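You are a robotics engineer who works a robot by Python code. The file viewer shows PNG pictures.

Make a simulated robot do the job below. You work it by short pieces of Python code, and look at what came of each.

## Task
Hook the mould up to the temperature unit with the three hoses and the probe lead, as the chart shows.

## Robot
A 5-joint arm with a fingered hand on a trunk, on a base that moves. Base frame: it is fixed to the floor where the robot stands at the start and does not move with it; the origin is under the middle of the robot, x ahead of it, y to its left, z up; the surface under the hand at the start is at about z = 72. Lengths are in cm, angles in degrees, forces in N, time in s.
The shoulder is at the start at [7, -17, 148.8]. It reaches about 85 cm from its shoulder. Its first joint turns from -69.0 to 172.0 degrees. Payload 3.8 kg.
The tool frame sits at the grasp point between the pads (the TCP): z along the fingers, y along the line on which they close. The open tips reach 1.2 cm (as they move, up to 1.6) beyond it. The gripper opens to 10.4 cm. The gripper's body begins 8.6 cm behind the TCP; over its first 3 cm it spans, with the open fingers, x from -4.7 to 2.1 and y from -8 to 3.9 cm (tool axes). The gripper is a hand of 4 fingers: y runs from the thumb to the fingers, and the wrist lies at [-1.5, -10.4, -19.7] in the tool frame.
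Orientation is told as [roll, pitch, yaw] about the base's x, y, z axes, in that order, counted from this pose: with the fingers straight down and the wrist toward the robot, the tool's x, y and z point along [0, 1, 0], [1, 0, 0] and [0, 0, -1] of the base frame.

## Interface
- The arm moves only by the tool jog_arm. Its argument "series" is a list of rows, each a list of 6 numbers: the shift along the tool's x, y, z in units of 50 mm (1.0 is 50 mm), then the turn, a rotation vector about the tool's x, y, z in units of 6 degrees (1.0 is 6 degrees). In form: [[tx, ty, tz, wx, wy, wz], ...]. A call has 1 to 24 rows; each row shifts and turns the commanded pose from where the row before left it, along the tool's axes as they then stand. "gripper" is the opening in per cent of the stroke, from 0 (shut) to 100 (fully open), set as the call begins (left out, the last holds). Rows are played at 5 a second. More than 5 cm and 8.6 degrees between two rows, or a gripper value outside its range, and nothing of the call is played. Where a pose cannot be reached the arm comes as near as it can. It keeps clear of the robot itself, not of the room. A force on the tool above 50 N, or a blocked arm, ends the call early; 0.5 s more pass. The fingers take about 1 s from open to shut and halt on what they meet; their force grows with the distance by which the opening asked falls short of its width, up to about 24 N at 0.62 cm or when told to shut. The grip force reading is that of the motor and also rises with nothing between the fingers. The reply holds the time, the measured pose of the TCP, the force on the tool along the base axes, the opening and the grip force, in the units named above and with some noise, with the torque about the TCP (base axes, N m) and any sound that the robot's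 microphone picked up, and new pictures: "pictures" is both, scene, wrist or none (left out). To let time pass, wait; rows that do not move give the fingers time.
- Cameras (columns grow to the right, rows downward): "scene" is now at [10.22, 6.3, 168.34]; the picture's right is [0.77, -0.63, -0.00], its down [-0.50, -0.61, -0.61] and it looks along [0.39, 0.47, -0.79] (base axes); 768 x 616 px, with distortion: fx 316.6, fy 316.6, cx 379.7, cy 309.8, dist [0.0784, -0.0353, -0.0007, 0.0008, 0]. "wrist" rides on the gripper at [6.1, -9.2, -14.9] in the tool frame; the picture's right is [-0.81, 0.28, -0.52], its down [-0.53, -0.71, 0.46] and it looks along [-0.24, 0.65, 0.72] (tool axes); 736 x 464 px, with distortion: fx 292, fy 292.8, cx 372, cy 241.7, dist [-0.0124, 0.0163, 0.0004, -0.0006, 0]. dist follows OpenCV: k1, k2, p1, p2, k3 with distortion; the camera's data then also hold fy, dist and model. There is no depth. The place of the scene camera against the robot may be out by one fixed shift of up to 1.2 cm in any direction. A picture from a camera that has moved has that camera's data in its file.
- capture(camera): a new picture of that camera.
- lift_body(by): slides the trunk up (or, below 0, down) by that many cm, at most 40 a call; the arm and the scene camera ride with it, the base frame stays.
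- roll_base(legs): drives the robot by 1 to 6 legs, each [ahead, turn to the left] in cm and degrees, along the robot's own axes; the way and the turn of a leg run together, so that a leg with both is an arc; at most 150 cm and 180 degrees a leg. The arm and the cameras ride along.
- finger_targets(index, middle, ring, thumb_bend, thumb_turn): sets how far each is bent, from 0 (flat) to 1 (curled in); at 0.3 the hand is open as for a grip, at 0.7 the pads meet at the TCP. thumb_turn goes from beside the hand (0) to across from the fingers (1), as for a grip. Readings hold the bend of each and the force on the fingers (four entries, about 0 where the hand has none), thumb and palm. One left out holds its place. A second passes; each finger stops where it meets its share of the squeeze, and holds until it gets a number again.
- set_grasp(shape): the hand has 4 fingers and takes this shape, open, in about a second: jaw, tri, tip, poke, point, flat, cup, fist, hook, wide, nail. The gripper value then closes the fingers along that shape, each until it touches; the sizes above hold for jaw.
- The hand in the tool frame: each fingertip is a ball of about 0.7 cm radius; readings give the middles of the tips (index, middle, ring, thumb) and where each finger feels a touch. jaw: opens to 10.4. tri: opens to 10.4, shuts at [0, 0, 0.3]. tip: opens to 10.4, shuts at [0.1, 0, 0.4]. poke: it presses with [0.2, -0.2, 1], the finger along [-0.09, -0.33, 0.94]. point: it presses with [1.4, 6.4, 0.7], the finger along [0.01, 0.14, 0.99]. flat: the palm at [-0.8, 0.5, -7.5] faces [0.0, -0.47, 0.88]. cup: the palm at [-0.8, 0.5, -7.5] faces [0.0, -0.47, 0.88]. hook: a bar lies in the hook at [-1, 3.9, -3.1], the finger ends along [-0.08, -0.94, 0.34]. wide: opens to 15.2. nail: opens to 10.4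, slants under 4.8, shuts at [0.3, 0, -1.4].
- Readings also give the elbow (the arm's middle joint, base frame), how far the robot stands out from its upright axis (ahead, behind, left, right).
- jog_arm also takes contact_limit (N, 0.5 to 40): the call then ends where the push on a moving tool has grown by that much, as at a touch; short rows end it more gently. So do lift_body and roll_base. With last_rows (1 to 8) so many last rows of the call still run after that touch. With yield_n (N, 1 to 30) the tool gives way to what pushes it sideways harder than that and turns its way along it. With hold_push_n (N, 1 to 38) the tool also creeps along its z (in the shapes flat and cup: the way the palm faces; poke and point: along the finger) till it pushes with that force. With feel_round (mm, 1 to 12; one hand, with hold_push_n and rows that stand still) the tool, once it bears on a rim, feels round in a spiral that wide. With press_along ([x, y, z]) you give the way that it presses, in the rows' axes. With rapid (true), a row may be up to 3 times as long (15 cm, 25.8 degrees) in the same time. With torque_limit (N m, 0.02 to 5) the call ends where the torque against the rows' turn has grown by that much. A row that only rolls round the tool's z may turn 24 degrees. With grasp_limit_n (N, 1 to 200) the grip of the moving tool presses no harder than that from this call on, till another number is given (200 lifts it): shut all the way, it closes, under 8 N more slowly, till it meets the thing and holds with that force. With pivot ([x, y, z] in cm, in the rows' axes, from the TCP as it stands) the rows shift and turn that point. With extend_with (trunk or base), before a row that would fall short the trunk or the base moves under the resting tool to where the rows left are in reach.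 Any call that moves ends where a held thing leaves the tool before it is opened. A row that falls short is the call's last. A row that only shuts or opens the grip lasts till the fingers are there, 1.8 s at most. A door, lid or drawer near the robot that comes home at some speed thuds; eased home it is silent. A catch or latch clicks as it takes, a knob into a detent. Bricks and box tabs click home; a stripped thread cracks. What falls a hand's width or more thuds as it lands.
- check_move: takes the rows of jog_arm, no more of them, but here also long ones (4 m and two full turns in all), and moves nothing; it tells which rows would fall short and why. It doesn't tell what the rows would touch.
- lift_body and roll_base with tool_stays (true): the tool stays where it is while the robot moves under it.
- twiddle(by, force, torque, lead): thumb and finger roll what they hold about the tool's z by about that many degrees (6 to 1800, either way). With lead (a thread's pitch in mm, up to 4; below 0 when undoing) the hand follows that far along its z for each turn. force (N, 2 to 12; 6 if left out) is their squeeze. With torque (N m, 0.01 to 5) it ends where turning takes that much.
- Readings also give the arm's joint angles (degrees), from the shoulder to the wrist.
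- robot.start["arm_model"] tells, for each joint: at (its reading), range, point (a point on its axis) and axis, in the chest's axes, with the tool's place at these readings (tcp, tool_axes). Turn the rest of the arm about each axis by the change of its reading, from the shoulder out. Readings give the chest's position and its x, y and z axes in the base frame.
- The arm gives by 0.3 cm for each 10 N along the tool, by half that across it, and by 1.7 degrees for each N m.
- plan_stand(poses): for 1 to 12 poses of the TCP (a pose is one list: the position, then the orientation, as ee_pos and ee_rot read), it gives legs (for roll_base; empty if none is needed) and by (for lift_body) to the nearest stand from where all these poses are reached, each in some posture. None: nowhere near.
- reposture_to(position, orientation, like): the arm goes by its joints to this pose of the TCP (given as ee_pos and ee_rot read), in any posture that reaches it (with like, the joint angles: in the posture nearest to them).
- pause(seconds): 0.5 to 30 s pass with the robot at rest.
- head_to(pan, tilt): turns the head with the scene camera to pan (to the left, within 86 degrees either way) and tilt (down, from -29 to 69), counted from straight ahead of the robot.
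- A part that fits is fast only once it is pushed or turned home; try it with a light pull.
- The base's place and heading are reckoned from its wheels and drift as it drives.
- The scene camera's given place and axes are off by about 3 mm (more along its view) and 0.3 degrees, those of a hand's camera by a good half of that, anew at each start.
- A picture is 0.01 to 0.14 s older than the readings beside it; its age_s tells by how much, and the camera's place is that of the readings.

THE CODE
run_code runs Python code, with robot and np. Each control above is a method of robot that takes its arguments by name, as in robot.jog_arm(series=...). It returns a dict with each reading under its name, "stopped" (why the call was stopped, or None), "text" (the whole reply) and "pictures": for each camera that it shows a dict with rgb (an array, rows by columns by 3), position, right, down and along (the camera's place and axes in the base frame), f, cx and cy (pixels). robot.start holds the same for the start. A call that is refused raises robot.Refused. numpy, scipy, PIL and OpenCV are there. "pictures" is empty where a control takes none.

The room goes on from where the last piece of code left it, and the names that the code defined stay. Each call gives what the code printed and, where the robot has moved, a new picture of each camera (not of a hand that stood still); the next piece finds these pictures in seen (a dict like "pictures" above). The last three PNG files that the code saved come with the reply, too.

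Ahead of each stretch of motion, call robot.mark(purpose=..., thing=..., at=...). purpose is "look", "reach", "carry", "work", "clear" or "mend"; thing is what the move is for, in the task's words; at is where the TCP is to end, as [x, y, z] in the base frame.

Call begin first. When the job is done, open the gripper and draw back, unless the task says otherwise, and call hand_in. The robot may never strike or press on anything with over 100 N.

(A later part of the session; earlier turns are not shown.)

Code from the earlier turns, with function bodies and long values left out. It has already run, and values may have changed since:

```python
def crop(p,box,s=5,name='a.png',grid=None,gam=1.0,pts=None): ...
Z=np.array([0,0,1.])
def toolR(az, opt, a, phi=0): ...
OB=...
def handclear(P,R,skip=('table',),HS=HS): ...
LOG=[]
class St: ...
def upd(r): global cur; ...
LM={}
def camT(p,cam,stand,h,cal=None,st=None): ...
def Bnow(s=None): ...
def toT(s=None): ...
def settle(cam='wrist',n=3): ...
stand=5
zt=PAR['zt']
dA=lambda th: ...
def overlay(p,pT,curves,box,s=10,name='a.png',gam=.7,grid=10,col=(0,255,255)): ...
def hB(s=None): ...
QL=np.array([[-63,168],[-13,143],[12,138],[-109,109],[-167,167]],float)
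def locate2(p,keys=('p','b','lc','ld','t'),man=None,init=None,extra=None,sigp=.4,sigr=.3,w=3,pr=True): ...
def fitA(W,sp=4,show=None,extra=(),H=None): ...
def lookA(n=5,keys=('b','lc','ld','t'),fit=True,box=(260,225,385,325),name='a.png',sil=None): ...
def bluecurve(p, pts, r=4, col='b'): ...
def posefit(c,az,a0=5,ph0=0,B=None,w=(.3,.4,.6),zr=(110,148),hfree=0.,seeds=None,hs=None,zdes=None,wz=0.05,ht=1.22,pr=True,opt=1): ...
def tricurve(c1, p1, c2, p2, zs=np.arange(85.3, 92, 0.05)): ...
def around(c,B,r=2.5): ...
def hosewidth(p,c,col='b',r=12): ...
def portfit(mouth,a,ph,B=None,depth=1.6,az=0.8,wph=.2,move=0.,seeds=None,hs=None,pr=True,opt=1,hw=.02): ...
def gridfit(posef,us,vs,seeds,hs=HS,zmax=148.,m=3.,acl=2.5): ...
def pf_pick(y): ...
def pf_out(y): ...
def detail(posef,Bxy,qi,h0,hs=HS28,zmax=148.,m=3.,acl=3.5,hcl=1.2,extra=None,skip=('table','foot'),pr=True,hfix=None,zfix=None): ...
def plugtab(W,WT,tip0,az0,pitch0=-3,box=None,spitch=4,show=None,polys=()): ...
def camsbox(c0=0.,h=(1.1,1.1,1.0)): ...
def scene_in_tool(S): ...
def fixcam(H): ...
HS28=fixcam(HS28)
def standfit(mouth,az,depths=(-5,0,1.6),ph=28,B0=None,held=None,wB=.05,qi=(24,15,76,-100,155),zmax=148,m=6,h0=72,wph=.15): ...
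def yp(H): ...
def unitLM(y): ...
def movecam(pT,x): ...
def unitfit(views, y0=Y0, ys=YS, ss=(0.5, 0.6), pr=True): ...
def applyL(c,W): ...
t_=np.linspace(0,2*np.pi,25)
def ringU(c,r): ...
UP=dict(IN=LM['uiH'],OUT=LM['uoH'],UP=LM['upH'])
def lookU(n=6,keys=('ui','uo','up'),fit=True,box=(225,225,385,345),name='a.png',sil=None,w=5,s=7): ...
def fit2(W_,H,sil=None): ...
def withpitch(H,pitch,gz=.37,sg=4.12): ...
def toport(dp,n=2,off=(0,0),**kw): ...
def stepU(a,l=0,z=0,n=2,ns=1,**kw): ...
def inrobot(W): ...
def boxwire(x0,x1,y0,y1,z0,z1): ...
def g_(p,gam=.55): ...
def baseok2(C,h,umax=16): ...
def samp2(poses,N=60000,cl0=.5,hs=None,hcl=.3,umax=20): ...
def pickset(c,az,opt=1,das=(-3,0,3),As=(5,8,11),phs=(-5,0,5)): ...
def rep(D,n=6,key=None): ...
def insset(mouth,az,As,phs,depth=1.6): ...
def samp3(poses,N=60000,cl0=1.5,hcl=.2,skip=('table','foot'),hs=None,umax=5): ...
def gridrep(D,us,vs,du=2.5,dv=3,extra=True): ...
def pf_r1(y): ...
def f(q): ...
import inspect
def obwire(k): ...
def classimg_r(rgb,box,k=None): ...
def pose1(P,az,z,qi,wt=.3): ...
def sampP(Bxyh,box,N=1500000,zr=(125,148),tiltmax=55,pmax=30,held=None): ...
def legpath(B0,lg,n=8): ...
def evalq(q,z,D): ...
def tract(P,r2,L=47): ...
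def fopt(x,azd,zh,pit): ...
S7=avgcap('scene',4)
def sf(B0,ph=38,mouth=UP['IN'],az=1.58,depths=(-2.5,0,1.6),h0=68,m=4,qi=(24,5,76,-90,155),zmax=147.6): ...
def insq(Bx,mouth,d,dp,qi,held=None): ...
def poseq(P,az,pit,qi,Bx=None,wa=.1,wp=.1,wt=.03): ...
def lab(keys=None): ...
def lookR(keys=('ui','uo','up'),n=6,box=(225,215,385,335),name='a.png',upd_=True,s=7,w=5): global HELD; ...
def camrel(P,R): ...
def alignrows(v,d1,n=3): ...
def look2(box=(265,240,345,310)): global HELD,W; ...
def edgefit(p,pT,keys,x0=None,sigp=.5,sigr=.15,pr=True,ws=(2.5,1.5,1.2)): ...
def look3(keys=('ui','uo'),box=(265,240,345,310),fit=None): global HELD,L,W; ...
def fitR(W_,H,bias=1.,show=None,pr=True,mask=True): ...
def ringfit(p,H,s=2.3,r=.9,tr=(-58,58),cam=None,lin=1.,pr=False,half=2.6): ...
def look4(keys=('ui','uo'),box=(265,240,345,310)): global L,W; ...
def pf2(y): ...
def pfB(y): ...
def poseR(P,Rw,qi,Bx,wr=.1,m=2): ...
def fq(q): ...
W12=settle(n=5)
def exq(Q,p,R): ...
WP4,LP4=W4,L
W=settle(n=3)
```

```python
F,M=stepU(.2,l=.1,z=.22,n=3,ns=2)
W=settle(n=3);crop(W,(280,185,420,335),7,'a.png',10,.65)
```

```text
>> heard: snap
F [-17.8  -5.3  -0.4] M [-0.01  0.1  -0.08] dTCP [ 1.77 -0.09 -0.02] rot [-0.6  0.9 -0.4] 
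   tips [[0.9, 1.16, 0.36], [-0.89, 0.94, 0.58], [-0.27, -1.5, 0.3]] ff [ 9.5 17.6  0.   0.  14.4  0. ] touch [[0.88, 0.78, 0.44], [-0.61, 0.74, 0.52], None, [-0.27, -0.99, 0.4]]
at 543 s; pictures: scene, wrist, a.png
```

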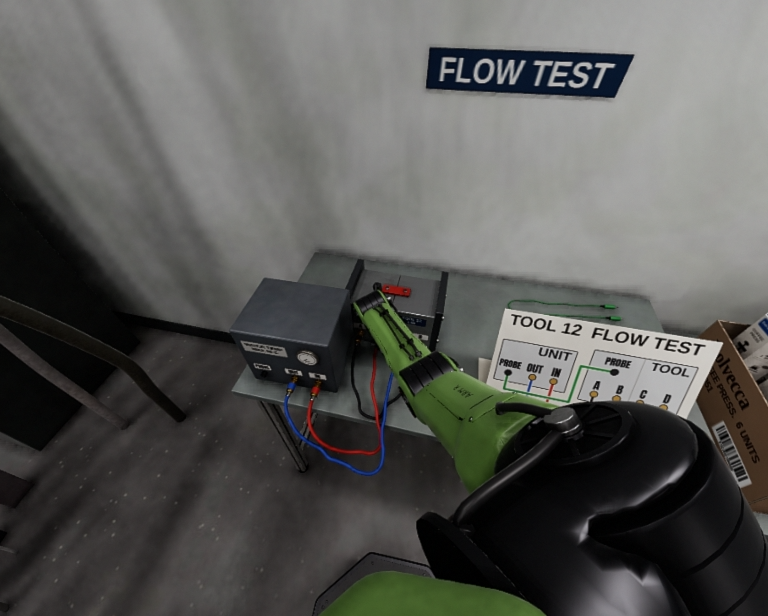

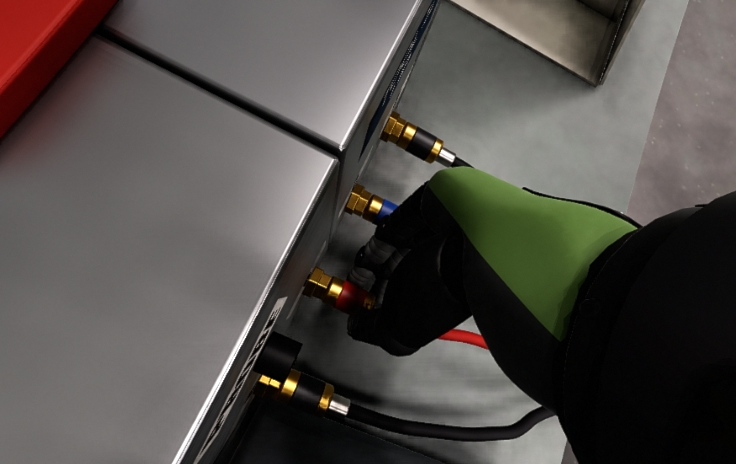

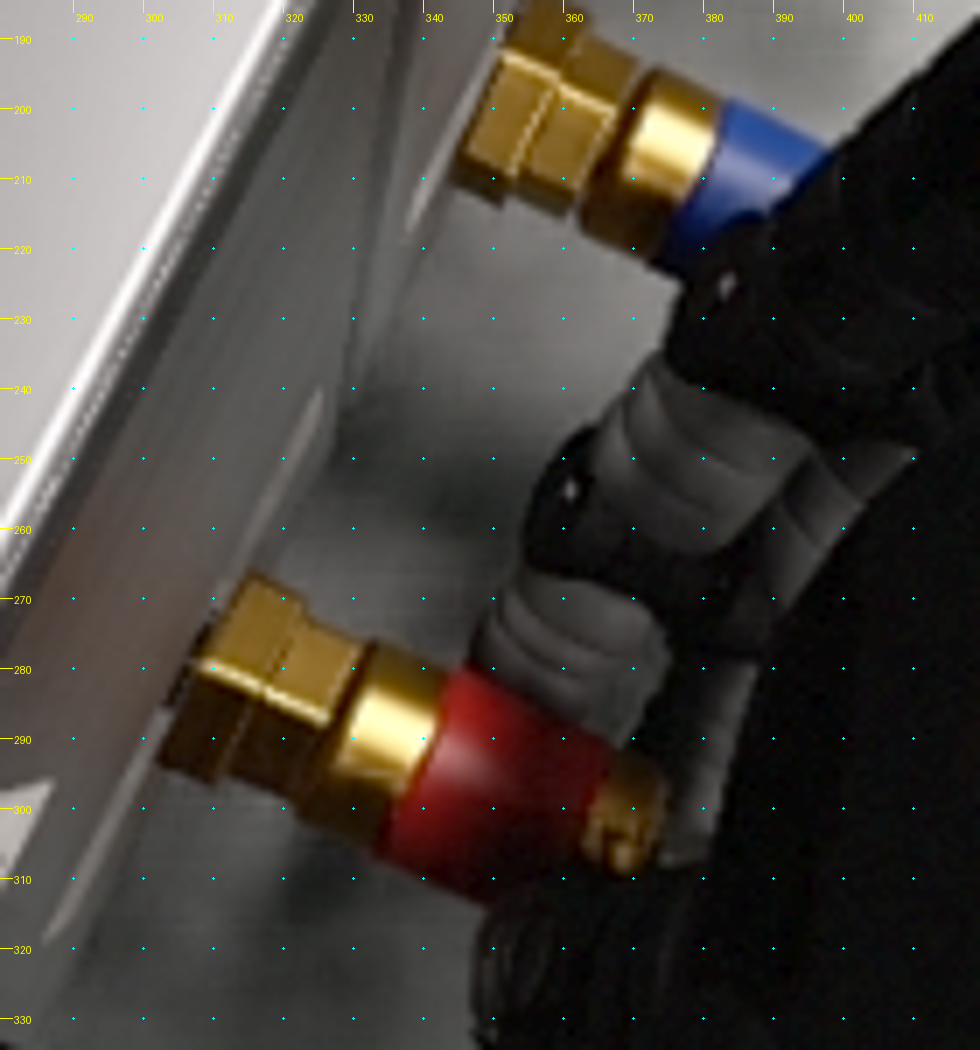

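```python
F,M=stepU(-1.4,l=-.03,n=4,ns=2)
W=settle(n=3);crop(W,(280,185,420,335),7,'a.png',10,.65)
```

```text
F [ 2.2 -2.3 -2.8] M [-0.   -0.05  0.03] dTCP [1.52 0.02 0.07] rot [-0.   0.1 -0.4] 
   tips [[0.92, 1.28, 0.5], [-0.81, 0.93, 0.5], [0.04, -1.41, 0.35]] ff [ 8.2  8.8  0.   0.  12.   0. ] touch [[0.86, 0.84, 0.65], [-0.59, 0.61, 0.5], None, [-0.1, -0.87, 0.49]]
at 545 s; pictures: scene, wrist, a.png
```

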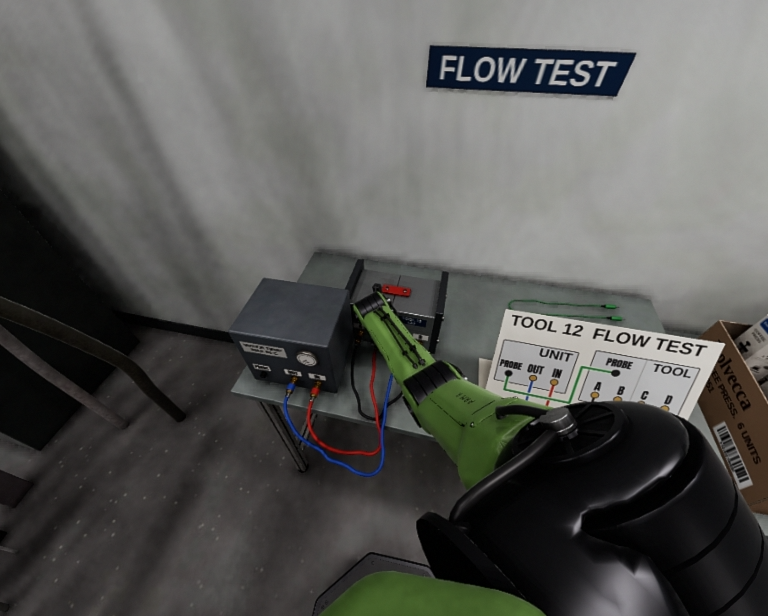

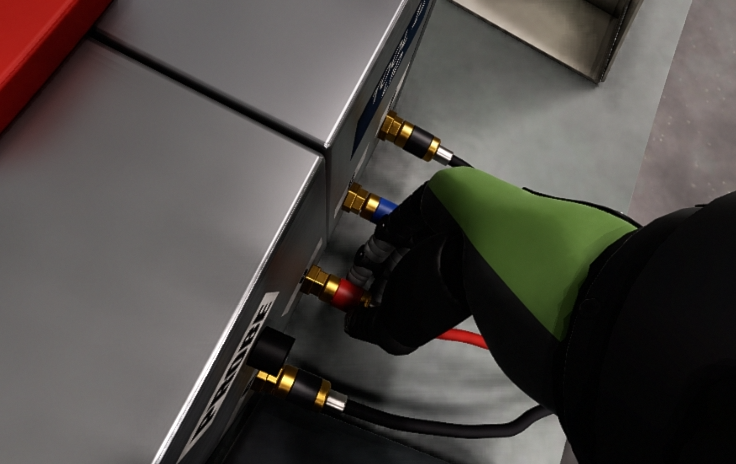

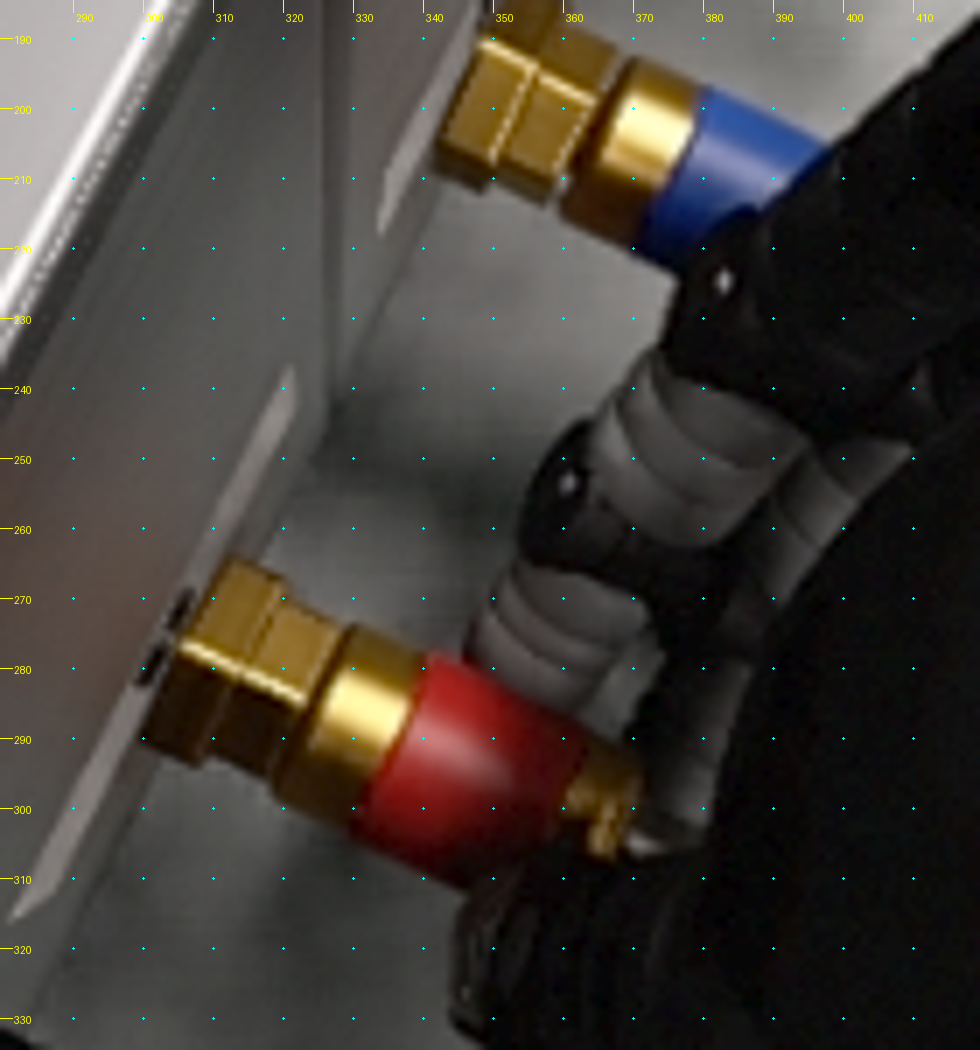

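```python
print(vars(LOG[-1]).keys())
for s in LOG:
    r_=getattr(s,'r',None)
    if r_ is not None and ('heard' in r_ or 'heard' in r_.get('text','')): print(r_['time_s'],r_.get('heard'),r_['ee_pos'],r_['force'])
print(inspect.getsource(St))
```

```text
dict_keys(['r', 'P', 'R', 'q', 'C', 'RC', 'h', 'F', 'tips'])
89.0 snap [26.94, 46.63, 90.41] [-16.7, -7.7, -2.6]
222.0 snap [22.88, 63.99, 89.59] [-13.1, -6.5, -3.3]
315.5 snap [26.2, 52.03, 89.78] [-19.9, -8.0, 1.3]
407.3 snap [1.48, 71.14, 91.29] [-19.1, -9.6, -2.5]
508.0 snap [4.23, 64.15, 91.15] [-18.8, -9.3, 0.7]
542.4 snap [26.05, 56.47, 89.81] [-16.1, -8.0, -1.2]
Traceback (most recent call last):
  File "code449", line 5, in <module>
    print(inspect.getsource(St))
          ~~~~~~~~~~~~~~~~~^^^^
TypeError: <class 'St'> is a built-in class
at 545 s; pictures: none, as the robot has not moved
```

```python
HP=LM['HP'].copy()
def ringX(c,r): return c+r*(np.outer(np.cos(t_),[0,1,0])+np.outer(np.sin(t_),Z))
overlay(WP4,LP4,[ringX(HP,.2),ringX(HP,.3),ringX(HP,.9),ringX(HP+[1.1,0,0],.9)],(115,260,205,340),12,'a.png',.55,10)
L12,x=edgefit(W12,camT(W12,'wrist',stand,0),('b','lc','ld'),x0=[0,.0,0,0,0,0],sigp=1,sigr=.4,ws=(4,2.5,1.5,1.2))
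overlay(W12,L12,[ringX(HP,.2),ringX(HP,.3),ringX(HP,.9)],(0,320,50,370),16,'b.png',.55,10)
crop(S7,(400,312,445,345),24,'c.png',10,.7)
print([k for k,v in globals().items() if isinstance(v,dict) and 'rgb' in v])
```

```text
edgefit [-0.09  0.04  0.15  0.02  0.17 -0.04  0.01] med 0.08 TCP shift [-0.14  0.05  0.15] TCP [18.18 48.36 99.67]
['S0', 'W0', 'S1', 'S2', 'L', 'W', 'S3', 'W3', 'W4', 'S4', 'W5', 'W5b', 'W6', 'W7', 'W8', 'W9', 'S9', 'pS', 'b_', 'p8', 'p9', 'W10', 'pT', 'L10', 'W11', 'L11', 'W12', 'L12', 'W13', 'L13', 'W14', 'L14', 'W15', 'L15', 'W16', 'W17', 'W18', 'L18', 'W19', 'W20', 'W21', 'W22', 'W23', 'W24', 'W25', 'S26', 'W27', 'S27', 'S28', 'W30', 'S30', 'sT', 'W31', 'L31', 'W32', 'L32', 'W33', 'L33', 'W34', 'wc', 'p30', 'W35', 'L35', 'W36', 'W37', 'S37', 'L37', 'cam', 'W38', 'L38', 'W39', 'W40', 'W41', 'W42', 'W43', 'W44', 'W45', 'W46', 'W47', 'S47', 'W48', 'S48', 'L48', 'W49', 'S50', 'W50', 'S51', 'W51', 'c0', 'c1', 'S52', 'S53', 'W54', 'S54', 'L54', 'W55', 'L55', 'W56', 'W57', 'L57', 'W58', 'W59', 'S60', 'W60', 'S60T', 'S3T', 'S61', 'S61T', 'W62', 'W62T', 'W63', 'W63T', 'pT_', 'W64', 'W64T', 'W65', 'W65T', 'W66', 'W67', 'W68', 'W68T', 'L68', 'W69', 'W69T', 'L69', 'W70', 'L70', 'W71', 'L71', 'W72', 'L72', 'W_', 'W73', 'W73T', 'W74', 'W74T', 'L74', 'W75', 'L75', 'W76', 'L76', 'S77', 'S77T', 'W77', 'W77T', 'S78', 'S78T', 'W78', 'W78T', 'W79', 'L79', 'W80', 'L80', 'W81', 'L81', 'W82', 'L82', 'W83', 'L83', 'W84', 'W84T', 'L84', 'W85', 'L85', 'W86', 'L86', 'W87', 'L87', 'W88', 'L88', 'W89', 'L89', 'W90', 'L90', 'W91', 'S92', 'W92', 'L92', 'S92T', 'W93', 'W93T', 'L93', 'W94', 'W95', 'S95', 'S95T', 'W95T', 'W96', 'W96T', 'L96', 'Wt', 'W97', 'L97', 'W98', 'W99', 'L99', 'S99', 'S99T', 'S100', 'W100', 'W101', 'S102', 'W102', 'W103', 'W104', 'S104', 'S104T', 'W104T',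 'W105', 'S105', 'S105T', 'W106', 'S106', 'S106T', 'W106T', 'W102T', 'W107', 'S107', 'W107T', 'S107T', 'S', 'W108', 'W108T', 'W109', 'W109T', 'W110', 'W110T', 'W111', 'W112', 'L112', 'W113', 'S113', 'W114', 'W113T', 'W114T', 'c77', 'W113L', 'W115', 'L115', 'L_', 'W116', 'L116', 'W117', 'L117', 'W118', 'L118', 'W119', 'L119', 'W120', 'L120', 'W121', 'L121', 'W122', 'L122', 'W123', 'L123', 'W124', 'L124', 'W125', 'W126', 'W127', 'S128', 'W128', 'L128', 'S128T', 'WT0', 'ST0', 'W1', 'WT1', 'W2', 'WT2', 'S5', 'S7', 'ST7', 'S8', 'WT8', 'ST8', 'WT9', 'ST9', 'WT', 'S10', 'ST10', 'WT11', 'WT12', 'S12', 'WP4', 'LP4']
at 545 s; pictures: a.png, b.png, c.png
```

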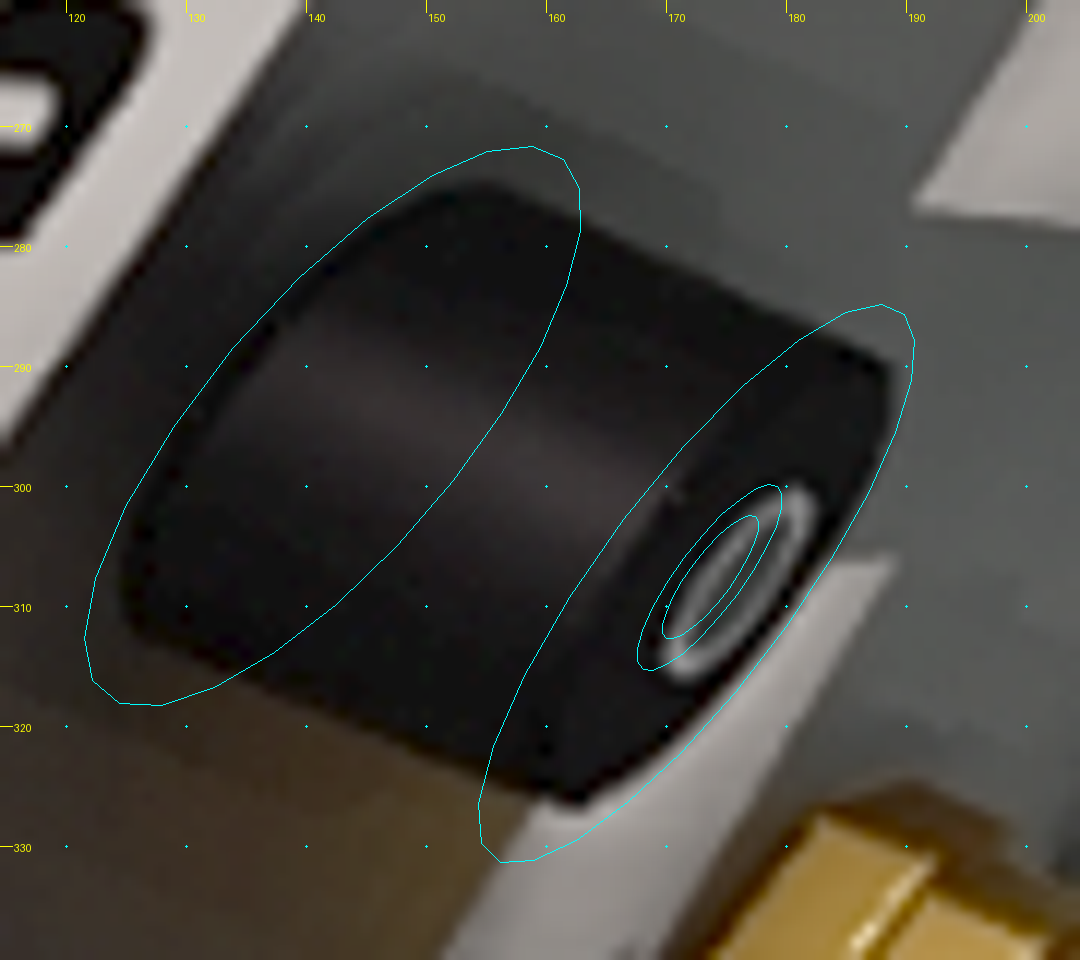

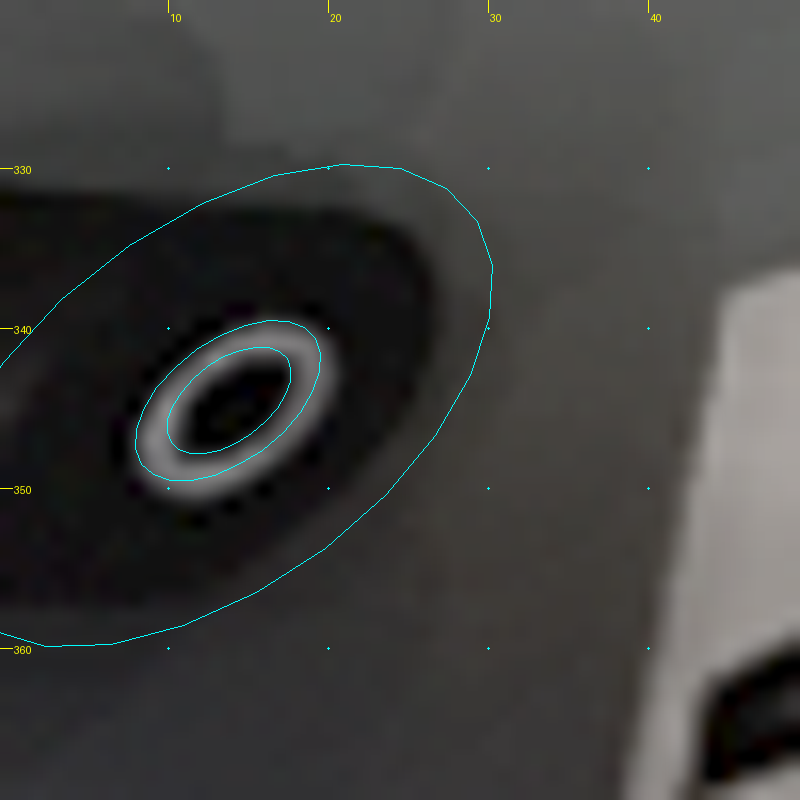

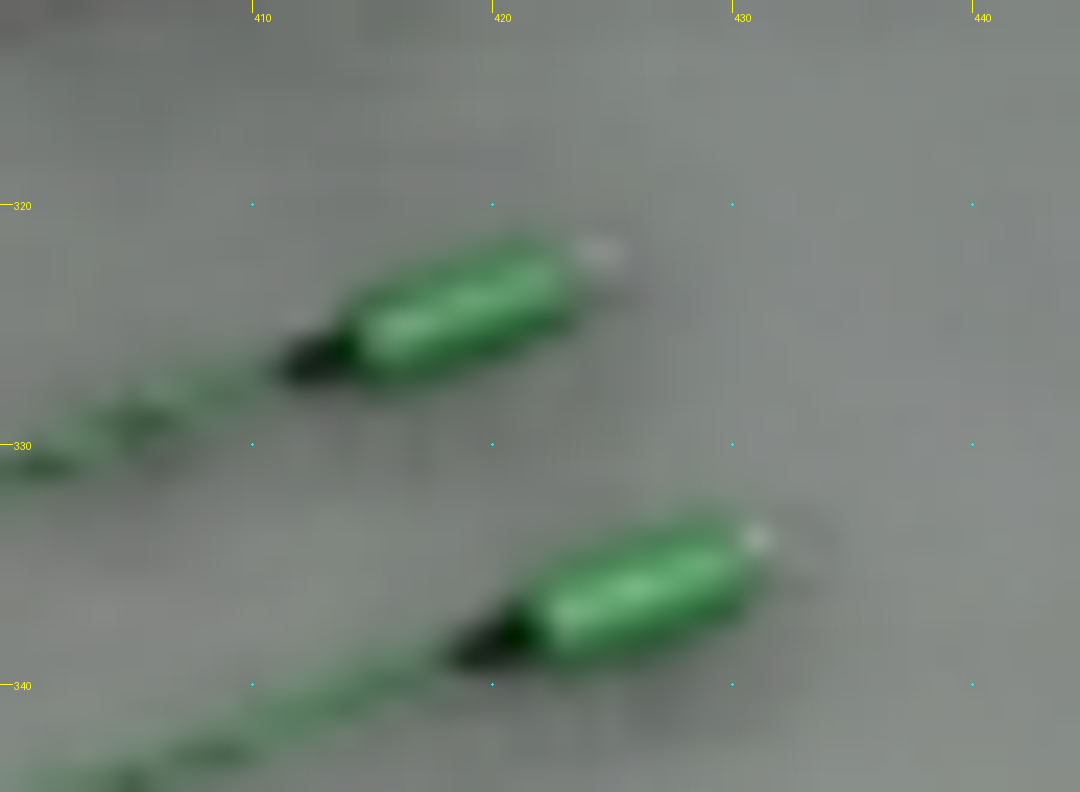

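```python
import inspect, time
names=[n for n,v in globals().items() if inspect.isfunction(v) and not n.startswith('_')]
from PIL import Image
s=robot.capture(camera='scene');w=robot.capture(camera='wrist')
Image.fromarray(s['pictures']['scene']['rgb']).save('s.png');Image.fromarray(w['pictures']['wrist']['rgb']).save('w.png')
```

```text
at 545 s; pictures: s.png, w.png
```

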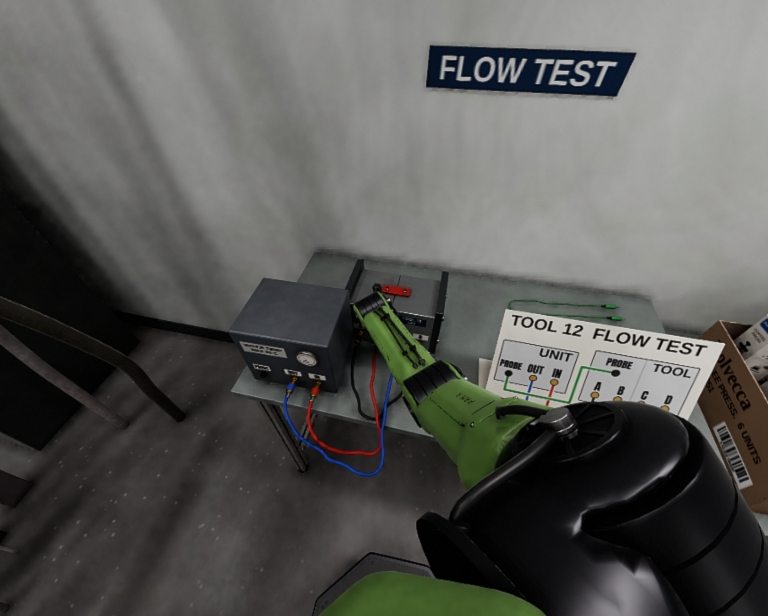

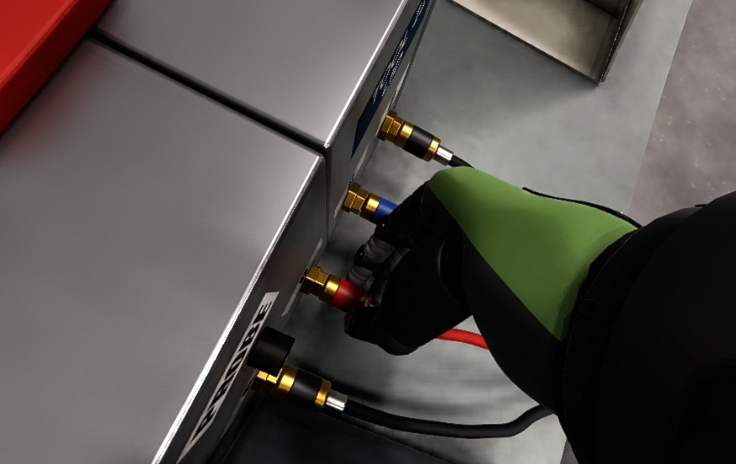

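```python
g1=np.array([73.2,-21.9]);g2=np.array([68,-22.4]);dg=dA(-83)
def pickG(c,az,opt=1,das=(-20,-10,0,10,20),As=(3,7,11),phs=(-8,0,8)):
    return [(np.array([c[0],c[1],zt+1.2]),toolR(az+da,opt,a,ph),(da,a,ph)) for da in das for a in As for ph in phs]
t0=time.time()
DG={}
for nm,g in(('g2',g2),('g1',g1)):
    c=g-dg[:2]*2.8
    D=samp2(pickG(c,-83),N=80000,umax=22,cl0=0.5);DG[nm]=D
    print(nm,c);rep(D,10)
    for da in(-20,-10,0,10,20):
        k=D[:,11]==da
        if k.any(): print('  da',da,k.sum(),'min u %.1f'%D[k,0].min(),'max arm cl %.1f'%D[k,9].max())
print(time.time()-t0)
```

```text
g2 [ 67.66 -19.62]
387 solutions
  u -0.0 22.0 v -3.0 31.0 h -5.0 40.0
   B [ 14.  18. 138.   8.] q [ 49.  23.  17. -94. 163.] arm 2.2 hand 2.8 [0. 7. 8.]
   B [  9.   5. 139.  18.] q [ 47.  20.  21. -96. 166.] arm 3.2 hand 3.7 [10.  7.  8.]
   B [ 10.  14. 139.  18.] q [ 44.  27.  20. -92. 161.] arm 3.5 hand 4.1 [10. 11.  8.]
   B [ 16.  21. 139.   6.] q [ 47.  24.  18. -93. 160.] arm 2.2 hand 2.8 [0. 7. 8.]
   B [ 10.  13. 140.  18.] q [ 43.  26.  22. -93. 163.] arm 3.5 hand 4.1 [10. 11.  8.]
   B [ 14.  19. 138.  11.] q [ 45.  25.  22. -95. 165.] arm 2.3 hand 2.9 [ 0. 11.  8.]
   B [ 11.   6. 141.  15.] q [ 41.  18.  29. -98. 166.] arm 3.2 hand 3.7 [10.  7.  8.]
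   B [ 11.  15. 140.  18.] q [ 44.  28.  17. -89. 161.] arm 3.5 hand 4.1 [10. 11.  8.]
   B [ 14.  20. 138.  11.] q [ 45.  26.  20. -94. 165.] arm 2.3 hand 2.9 [ 0. 11.  8.]
   B [ 11.  17. 140.  18.] q [ 45.  29.  13. -86. 159.] arm 3.5 hand 4.1 [10. 11.  8.]
  da -20 7 min u 14.7 max arm cl 0.7
  da -10 2 min u 20.7 max arm cl 1.6
  da 0 43 min u 13.0 max arm cl 2.3
  da 10 113 min u 2.7 max arm cl 3.5
  da 20 222 min u -0.0 max arm cl 4.9
g1 [ 72.86 -19.12]
0 solutions
3.4208643436431885
at 545 s; pictures: none, as the robot has not moved
```

```python
def insG(mouth,az,a,ph,depth=1.3,sg=2.9,opt=1,gz=.5):
    Rw=toolR(az,opt,a,ph);c=np.array(mouth)+dA(az)*(depth-sg);return c-Rw@np.array([0,0,gz]),Rw
UPm=np.array(UP['UP']);HPm=np.array([39.80,54.71,96.48])
OB['plugB']=(np.array([35.,51.7,89.]),np.array([5,1,1.4]),np.eye(3))
for nm,m,az in(('unit',UPm,1.58),('mould',HPm,0)):
    print(nm)
    for a in(0,3,6,9):
        print(' a',a,[ (ph,round(handclear(*insG(m,az,a,ph),('table','foot','probe'),HS28),1)) for ph in(-10,-5,0,5,10,15,20,25,30,35,40)])
for nm,m,az,phs in(('unit',UPm,1.58,(-10,-5,0,5)),('unit',UPm,1.58,(30,35,40)),('mould',HPm,0,(20,25,30,35))):
    D=samp3([insG(m,az,4,ph)+((0,4,ph),) for ph in phs],N=150000,hcl=.1,skip=('table','foot','probe'),hs=HS28)
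    print(nm,phs,len(D))
    if len(D):
        print('  u',D[:,0].min().round(),D[:,0].max().round(),'v',D[:,1].min().round(),D[:,1].max().round())
        gridrep(D,range(-38,5,6),range(20,80,10) if nm=='unit' else range(0,60,10),du=3,dv=5)
```

```text
unit
 a 0 [(-10, 0.4), (-5, 0.3), (0, 0.3), (5, 0.3), (10, 0.2), (15, -0.2), (20, 0.1), (25, 0.2), (30, 0.2), (35, 0.2), (40, 0.2)]
 a 3 [(-10, 0.9), (-5, 0.9), (0, 0.9), (5, 0.9), (10, 0.9), (15, 0.1), (20, 0.4), (25, 0.6), (30, 0.7), (35, 0.6), (40, 0.4)]
 a 6 [(-10, 1.1), (-5, 1.1), (0, 1.1), (5, 1.1), (10, 1.0), (15, 0.3), (20, 0.6), (25, 0.8), (30, 0.9), (35, 0.8), (40, 0.6)]
 a 9 [(-10, 1.1), (-5, 1.1), (0, 1.1), (5, 1.1), (10, 1.0), (15, 0.5), (20, 0.8), (25, 1.0), (30, 1.1), (35, 1.0), (40, 0.7)]
mould
 a 0 [(-10, -2.3), (-5, -1.5), (0, -0.6), (5, 0.2), (10, 0.7), (15, 0.7), (20, 0.7), (25, 0.6), (30, 0.6), (35, 0.6), (40, 0.6)]
 a 3 [(-10, -2.3), (-5, -1.5), (0, -0.7), (5, 0.2), (10, 0.7), (15, 1.0), (20, 1.0), (25, 1.0), (30, 1.0), (35, 1.0), (40, 1.0)]
 a 6 [(-10, -2.3), (-5, -1.5), (0, -0.7), (5, 0.1), (10, 0.7), (15, 1.2), (20, 1.2), (25, 1.2), (30, 1.2), (35, 1.2), (40, 1.2)]
 a 9 [(-10, -2.3), (-5, -1.5), (0, -0.7), (5, 0.1), (10, 0.6), (15, 1.2), (20, 1.2), (25, 1.2), (30, 1.2), (35, 1.2), (40, 1.2)]
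unit (-10, -5, 0, 5) 10864
  u -40.0 5.0 v 21.0 171.0
      | v=20                    | v=30                    | v=40                    | v=50                    | v=60                    | v=70                    
u -38 |                         | h 90 z135 m 7 f  5 q 146 | h 88 z144 m 9 f -5 q 149 | h 88 z145 m 9 f-10 q 147 | h 81 z148 m 9 f-10 q 145 | h 60 z148 m 5 f  5 q 140 
u -32 | h105 z126 m 0 f  5 q 149 | h 90 z138 m 8 f  5 q 153 | h 87 z147 m 8 f -5 q 153 | h 78 z147 m 9 f  5 q 151 | h 72 z147 m 0 f  0 q 148 | h 61 z148 m 2 f  5 q 143 
u -26 | h 99 z132 m 1 f  5 q 158 | h 87 z146 m 8 f  5 q 159 | h 87 z147 m10 f  0 q 156 |                         |                         |                         
u -20 | h 97 z135 m 3 f  5 q 161 | h 92 z144 m 6 f  0 q 161 | h 93 z147 m 5 f -5 q 162 |                         |                         |                         
u -14 | h100 z133 m 0 f  5 q 165 | h 96 z143 m 0 f -5 q 167 |                         |                         |                         |                         
u  -8 |                         |                         |                         |                         |                         |                         
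u  -2 |                         |                         |                         |                         |                         |                         
u   4 |                         |                         |                         |                         |                         |                         
unit (30, 35, 40) 1254
  u -40.0 0.0 v 4.0 148.0
      | v=20                    | v=30                    | v=40                    | v=50                    | v=60                    | v=70                    
u -38 | h 73 z124 m 8 f 30 q 149 | h 65 z140 m10 f 30 q 146 | h 60 z144 m20 f 30 q 144 | h 50 z143 m12 f 30 q 137 | h 41 z146 m18 f 30 q 128 | h 31 z146 m16 f 30 q 119 
u -32 | h 75 z133 m12 f 30 q 155 | h 70 z138 m14 f 30 q 153 | h 59 z144 m18 f 30 q 145 | h 58 z147 m18 f 30 q 145 | h 44 z143 m10 f 35 q 134 | h 41 z148 m14 f 30 q 131 
u -26 | h 74 z136 m11 f 30 q 156 | h 70 z145 m 9 f 30 q 158 | h 57 z146 m14 f 40 q 148 | h 57 z147 m12 f 30 q 146 | h 54 z146 m 9 f 30 q 143 | h 44 z148 m12 f 30 q 135 
u -20 | h 73 z126 m 6 f 40 q 161 | h 66 z140 m11 f 40 q 156 | h 67 z148 m 9 f 40 q 158 | h 67 z147 m 9 f 30 q 156 | h 51 z144 m12 f 40 q 142 | h 38 z146 m 9 f 30 q 130 
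u -14 | h 77 z134 m 1 f 40 q 166 | h 73 z139 m 3 f 40 q 164 | h 69 z145 m 7 f 40 q 160 | h 65 z145 m11 f 40 q 156 | h 60 z144 m13 f 40 q 151 | h 51 z145 m11 f 30 q 145 
u  -8 |                         |                         |                         | h 75 z142 m 1 f 40 q 166 | h 71 z141 m 3 f 35 q 164 | h 65 z144 m 8 f 30 q 159 
u  -2 |                         |                         |                         |                         |                         |                         
u   4 |                         |                         |                         |                         |                         |                         
mould (20, 25, 30, 35) 2391
  u -40.0 4.0 v -12.0 130.0
      | v=0                     | v=10                    | v=20                    | v=30                    | v=40                    | v=50                    
u -38 |                         |                         | h 82 z123 m 6 f 20 q 120 | h 62 z135 m14 f 20 q 125 | h 54 z135 m11 f 20 q 120 | h 45 z140 m17 f 20 q 116 
u -32 |                         | h 72 z129 m 9 f 25 q 134 | h 70 z135 m11 f 20 q 134 | h 57 z141 m14 f 20 q 126 | h 54 z144 m12 f 20 q 124 | h 37 z144 m13 f 20 q 115 
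u -26 | h 78 z124 m 7 f 30 q 142 | h 75 z134 m 9 f 20 q 140 | h 65 z144 m14 f 20 q 140 | h 57 z143 m11 f 20 q 132 | h 48 z147 m14 f 20 q 128 | h 37 z146 m11 f 25 q 121 
u -20 | h 79 z131 m 8 f 25 q 148 | h 75 z144 m12 f 20 q 149 | h 68 z146 m15 f 20 q 143 | h 50 z145 m 8 f 25 q 135 | h 46 z146 m 8 f 25 q 131 |                         
u -14 | h 79 z141 m10 f 20 q 153 | h 72 z146 m 9 f 20 q 152 | h 67 z147 m11 f 20 q 148 | h 44 z148 m 8 f 35 q 135 | h 40 z147 m 6 f 35 q 131 |                         
u  -8 | h 80 z142 m10 f 20 q 157 | h 77 z145 m11 f 20 q 156 | h 60 z147 m 3 f 30 q 150 | h 53 z146 m 0 f 30 q 143 |                         |                         
u  -2 | h 78 z138 m 5 f 30 q 162 | h 75 z146 m 7 f 25 q 160 |                         |                         |                         |                         
u   4 | h 80 z147 m 0 f 25 q 167 |                         |                         |                         | h 45 z148 m 5 f 35 q 139 | h 45 z148 m 3 f 30 q 140
at 545 s; pictures: none, as the robot has not moved
```

```python
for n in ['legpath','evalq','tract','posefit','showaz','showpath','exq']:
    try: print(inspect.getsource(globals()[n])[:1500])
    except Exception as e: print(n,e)
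last=None
for i,s_ in enumerate(LOG):
    r=s_.r
    if r['time_s']>395:
        key=(np.round(s_.q/3).tolist(),np.round(np.array(r['robot x, y, heading'])/2).tolist(),round(s_.C[2]/2))
        if key!=last: print(i,'t %.0f'%r['time_s'],'q',s_.q.round(0),'base',np.round(r['robot x, y, heading'],1),'z %.1f'%s_.C[2],'P',s_.P.round(0),'gap',r['finger_gap'])
        last=key
print(Bnow(),cur.C,hB())
```

```text
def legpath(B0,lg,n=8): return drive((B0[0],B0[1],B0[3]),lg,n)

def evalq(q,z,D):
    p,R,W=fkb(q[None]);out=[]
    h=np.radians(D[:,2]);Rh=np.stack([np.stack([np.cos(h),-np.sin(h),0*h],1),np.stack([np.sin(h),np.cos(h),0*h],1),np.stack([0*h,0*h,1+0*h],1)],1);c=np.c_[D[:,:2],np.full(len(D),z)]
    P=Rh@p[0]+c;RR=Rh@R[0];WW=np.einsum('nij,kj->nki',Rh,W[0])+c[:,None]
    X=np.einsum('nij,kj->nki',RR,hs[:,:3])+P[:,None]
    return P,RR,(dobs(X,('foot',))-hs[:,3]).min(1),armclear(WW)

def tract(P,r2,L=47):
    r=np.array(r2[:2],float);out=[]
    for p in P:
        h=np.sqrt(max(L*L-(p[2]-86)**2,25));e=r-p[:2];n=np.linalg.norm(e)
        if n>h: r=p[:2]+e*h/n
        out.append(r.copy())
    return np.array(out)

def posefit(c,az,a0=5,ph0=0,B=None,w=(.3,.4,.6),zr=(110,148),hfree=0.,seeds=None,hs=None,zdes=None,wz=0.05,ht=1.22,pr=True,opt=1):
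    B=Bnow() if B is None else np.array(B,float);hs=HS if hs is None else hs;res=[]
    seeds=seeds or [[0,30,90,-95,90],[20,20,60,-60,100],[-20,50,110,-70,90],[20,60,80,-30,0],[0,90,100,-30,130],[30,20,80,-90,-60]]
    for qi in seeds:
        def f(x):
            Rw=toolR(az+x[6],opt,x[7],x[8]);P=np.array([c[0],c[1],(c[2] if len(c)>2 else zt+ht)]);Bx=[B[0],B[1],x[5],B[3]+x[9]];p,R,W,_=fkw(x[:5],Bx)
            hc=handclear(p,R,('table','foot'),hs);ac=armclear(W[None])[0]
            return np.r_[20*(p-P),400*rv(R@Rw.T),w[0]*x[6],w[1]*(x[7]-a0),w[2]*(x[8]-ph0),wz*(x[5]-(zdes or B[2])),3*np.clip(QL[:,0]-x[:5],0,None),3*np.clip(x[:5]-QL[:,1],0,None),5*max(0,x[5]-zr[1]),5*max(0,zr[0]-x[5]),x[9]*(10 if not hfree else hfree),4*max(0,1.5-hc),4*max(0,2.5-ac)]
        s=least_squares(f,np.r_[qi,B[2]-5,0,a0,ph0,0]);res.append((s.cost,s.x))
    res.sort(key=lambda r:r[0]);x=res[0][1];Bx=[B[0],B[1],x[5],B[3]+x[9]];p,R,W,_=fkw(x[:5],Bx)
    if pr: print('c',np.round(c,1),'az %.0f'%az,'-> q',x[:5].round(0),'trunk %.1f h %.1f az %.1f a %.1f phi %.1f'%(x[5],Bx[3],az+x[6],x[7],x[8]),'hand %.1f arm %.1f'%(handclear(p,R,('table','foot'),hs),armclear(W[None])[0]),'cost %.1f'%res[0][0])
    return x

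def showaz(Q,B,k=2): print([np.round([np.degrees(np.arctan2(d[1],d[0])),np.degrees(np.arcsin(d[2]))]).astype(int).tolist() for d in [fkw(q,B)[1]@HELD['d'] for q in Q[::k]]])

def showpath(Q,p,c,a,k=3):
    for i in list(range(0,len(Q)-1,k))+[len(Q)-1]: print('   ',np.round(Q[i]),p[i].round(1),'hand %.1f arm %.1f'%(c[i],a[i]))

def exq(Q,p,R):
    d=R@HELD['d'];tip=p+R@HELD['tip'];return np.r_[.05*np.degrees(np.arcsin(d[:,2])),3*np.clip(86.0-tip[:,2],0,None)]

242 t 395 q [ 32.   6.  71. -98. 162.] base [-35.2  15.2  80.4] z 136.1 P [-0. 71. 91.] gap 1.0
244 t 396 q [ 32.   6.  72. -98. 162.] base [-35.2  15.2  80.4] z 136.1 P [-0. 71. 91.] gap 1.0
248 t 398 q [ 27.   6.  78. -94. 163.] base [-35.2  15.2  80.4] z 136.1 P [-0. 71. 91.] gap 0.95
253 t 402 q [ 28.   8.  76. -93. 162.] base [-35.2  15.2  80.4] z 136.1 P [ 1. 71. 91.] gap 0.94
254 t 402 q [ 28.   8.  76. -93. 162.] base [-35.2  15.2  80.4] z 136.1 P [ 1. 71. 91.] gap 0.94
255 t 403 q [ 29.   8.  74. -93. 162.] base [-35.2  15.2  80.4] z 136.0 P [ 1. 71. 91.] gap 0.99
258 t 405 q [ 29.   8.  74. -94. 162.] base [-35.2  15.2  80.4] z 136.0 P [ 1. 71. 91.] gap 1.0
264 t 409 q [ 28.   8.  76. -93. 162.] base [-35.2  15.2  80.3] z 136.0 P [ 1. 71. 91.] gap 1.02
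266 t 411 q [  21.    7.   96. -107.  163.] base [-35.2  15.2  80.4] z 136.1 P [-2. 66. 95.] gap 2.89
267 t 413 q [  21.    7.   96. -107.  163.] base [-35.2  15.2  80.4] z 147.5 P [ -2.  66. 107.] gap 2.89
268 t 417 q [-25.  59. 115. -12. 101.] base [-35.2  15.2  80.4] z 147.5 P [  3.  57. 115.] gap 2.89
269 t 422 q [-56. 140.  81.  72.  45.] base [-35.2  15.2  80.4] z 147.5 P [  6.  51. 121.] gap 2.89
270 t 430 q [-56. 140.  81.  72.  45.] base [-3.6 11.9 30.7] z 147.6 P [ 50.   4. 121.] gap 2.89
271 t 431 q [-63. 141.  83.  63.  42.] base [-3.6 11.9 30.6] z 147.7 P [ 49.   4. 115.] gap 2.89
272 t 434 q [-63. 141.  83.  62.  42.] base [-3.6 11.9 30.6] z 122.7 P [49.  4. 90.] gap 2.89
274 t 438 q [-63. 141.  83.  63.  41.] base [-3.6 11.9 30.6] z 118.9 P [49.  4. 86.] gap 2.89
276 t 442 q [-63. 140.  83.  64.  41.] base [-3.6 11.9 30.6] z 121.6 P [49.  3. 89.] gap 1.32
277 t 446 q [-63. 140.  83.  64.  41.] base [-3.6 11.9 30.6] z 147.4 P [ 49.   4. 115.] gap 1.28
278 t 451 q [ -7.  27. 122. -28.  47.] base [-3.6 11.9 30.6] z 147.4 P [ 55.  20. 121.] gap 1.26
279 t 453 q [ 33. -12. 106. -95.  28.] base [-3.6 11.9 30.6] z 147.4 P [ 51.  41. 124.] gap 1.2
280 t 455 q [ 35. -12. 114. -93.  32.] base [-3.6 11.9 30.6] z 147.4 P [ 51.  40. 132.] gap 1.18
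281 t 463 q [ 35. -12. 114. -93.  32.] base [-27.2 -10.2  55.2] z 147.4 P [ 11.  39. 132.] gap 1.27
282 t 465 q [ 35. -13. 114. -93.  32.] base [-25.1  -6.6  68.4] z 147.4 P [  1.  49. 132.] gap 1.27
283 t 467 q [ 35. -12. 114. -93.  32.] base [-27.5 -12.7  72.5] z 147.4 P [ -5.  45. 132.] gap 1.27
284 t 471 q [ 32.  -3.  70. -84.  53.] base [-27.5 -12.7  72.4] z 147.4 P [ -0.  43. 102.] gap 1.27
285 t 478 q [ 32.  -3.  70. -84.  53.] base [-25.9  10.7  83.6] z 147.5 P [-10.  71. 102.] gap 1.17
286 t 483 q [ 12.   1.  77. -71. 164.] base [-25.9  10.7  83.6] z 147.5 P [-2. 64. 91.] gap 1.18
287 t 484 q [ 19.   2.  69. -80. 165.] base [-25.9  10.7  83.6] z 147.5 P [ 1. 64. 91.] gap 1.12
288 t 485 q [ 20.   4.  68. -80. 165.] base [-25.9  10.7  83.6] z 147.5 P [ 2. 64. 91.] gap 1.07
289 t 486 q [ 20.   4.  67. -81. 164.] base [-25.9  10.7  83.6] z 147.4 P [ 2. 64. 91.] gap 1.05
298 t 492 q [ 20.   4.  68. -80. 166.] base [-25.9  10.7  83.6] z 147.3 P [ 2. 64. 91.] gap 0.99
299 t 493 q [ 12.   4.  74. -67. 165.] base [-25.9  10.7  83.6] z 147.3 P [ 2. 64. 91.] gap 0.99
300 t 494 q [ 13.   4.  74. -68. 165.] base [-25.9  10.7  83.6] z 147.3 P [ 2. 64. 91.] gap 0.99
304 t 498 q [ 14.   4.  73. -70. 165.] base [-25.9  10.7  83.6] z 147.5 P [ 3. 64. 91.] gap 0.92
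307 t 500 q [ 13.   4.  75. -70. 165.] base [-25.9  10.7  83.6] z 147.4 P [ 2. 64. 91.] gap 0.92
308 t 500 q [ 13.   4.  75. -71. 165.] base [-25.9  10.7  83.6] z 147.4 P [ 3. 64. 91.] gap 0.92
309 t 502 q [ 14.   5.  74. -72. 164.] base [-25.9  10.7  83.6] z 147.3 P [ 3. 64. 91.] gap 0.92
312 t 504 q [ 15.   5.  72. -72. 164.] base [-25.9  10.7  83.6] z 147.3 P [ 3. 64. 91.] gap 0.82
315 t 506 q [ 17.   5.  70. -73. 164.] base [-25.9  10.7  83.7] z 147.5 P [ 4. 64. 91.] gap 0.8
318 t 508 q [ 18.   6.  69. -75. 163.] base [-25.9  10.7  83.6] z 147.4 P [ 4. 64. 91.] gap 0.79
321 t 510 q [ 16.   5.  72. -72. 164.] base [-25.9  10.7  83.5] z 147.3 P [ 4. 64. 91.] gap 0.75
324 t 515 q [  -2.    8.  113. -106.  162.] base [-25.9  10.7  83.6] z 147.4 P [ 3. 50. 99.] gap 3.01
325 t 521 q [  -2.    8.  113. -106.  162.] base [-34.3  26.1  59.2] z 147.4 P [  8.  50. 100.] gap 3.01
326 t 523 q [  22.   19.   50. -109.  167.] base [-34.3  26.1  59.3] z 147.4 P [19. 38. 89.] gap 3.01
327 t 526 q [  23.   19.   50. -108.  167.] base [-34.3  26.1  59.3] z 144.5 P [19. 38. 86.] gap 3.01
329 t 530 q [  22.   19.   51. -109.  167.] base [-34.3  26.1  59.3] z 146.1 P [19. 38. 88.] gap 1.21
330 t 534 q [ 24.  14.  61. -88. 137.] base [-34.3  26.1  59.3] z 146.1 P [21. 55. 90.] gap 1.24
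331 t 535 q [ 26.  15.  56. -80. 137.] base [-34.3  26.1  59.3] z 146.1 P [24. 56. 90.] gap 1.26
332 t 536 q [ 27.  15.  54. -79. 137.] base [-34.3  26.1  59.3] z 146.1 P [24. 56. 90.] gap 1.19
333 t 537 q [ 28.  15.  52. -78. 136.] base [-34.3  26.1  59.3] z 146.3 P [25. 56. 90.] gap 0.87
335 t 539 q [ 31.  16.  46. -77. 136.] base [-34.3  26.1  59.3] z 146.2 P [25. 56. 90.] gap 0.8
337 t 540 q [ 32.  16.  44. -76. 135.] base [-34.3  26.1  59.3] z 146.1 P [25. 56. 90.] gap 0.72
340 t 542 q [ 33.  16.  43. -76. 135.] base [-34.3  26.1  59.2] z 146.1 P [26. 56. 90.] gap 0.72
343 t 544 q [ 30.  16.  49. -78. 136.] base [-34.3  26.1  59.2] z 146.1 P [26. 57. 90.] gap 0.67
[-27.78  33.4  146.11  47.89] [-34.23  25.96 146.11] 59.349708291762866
at 545 s; pictures: none, as the robot has not moved
```

```python
c2=g2-dg[:2]*2.8
D=samp2(pickG(c2,-83,das=(5,10,15,20,25,30),As=(2,4),phs=(0,3)),N=300000,umax=18,cl0=1.0);DG2=D
marg=np.minimum(D[:,4:9]-QL[:,0],QL[:,1]-D[:,4:9]).min(1)
for da in(5,10,15,20,25,30):
  for ph in(0,3):
    k=(D[:,11]==da)&(D[:,13]==ph)
    if k.any():
        print('da',da,'ph',ph,k.sum(),'u %.0f..%.0f v %.0f..%.0f'%(D[k,0].min(),D[k,0].max(),D[k,1].min(),D[k,1].max()))
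        kk=np.where(k)[0];sc=np.minimum(marg[kk],5)+np.minimum(D[kk,9],3.5)-.25*D[kk,0]
        for i in kk[np.argsort(-sc)[:3]]: print('     B',D[i,:4].round(0),'q',D[i,4:9].round(0),'arm %.1f hand %.1f marg %.1f a %d'%(D[i,9],D[i,10],marg[i],D[i,12]))
print(LOG[-1].r['stands out'])
for i in (270,272,274): print(LOG[i].r['stands out'])
```

```text
da 10 ph 3 64 u 10..18 v 2..22
     B [ 11.   9. 139.  17.] q [ 48.  22.  18. -99. 160.] arm 1.2 hand 1.7 marg 5.8 a 4
     B [ 12.  10. 139.  16.] q [ 46.  22.  19. -99. 160.] arm 1.2 hand 1.7 marg 7.3 a 4
     B [ 13.  11. 139.  15.] q [ 45.  23.  20. -98. 158.] arm 1.2 hand 1.7 marg 7.8 a 4
da 15 ph 3 204 u 9..18 v 1..27
     B [ 10.   5. 138.  21.] q [  46.   23.   20. -100.  159.] arm 1.7 hand 2.2 marg 8.0 a 4
     B [ 10.   6. 138.  20.] q [  46.   23.   20. -100.  158.] arm 1.7 hand 2.2 marg 8.3 a 4
     B [ 10.   3. 139.  20.] q [  44.   20.   25. -102.  162.] arm 1.7 hand 2.2 marg 5.4 a 4
da 20 ph 0 195 u 8..18 v 1..25
     B [  9.   3. 138.  25.] q [  44.   24.   24. -103.  157.] arm 1.3 hand 1.3 marg 5.5 a 4
     B [ 10.   5. 139.  24.] q [  43.   25.   24. -103.  156.] arm 1.3 hand 1.3 marg 6.4 a 4
     B [ 10.   7. 140.  25.] q [ 44.  27.  17. -97. 154.] arm 1.3 hand 1.3 marg 5.2 a 4
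da 20 ph 3 255 u 3..18 v -2..27
     B [  8.   3. 139.  25.] q [ 46.  24.  18. -97. 157.] arm 2.3 hand 2.1 marg 5.5 a 4
     B [  9.   5. 139.  23.] q [ 45.  25.  22. -99. 155.] arm 2.3 hand 2.1 marg 9.6 a 4
     B [  9.   1. 140.  24.] q [ 45.  22.  20. -98. 158.] arm 2.3 hand 2.1 marg 8.0 a 4
da 25 ph 0 236 u 3..18 v -2..26
     B [  8.   0. 138.  29.] q [  43.   26.   24. -102.  155.] arm 2.0 hand 1.3 marg 6.6 a 4
     B [  9.   3. 140.  27.] q [  41.   26.   25. -101.  154.] arm 2.0 hand 1.3 marg 7.9 a 4
     B [  9.   8. 139.  26.] q [ 41.  29.  21. -97. 149.] arm 2.0 hand 1.3 marg 8.7 a 4
da 25 ph 3 261 u 1..18 v -2..29
     B [  6.   2. 139.  29.] q [ 46.  27.  17. -96. 153.] arm 2.9 hand 2.1 marg 4.8 a 4
     B [  7.   6. 139.  26.] q [ 44.  28.  21. -97. 150.] arm 2.9 hand 2.1 marg 8.9 a 4
     B [  7.   1. 138.  27.] q [ 47.  25.  17. -97. 152.] arm 2.5 hand 1.7 marg 5.1 a 2
da 30 ph 0 264 u 2..18 v 0..31
     B [  7.   7. 139.  31.] q [ 42.  32.  18. -94. 146.] arm 2.7 hand 1.4 marg 5.5 a 4
     B [  7.   9. 138.  30.] q [ 42.  33.  18. -95. 144.] arm 2.7 hand 1.4 marg 6.4 a 4
     B [  7.   3. 140.  31.] q [ 41.  29.  20. -97. 149.] arm 2.7 hand 1.4 marg 8.5 a 4
da 30 ph 3 296 u 2..18 v -3..32
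     B [  7.   6. 139.  28.] q [ 41.  29.  24. -96. 147.] arm 3.6 hand 2.1 marg 12.2 a 4
     B [  7.   5. 140.  29.] q [ 42.  29.  18. -92. 148.] arm 3.6 hand 2.1 marg 5.8 a 4
     B [  7.   8. 140.  28.] q [ 42.  30.  18. -92. 146.] arm 3.6 hand 2.1 marg 6.1 a 4
[61.0, 27.2, 30.9, 41.5]
[56.1, 27.2, 30.9, 49.8]
[54.8, 27.2, 30.9, 48.4]
[54.8, 27.2, 30.9, 48.6]
at 545 s; pictures: none, as the robot has not moved
```

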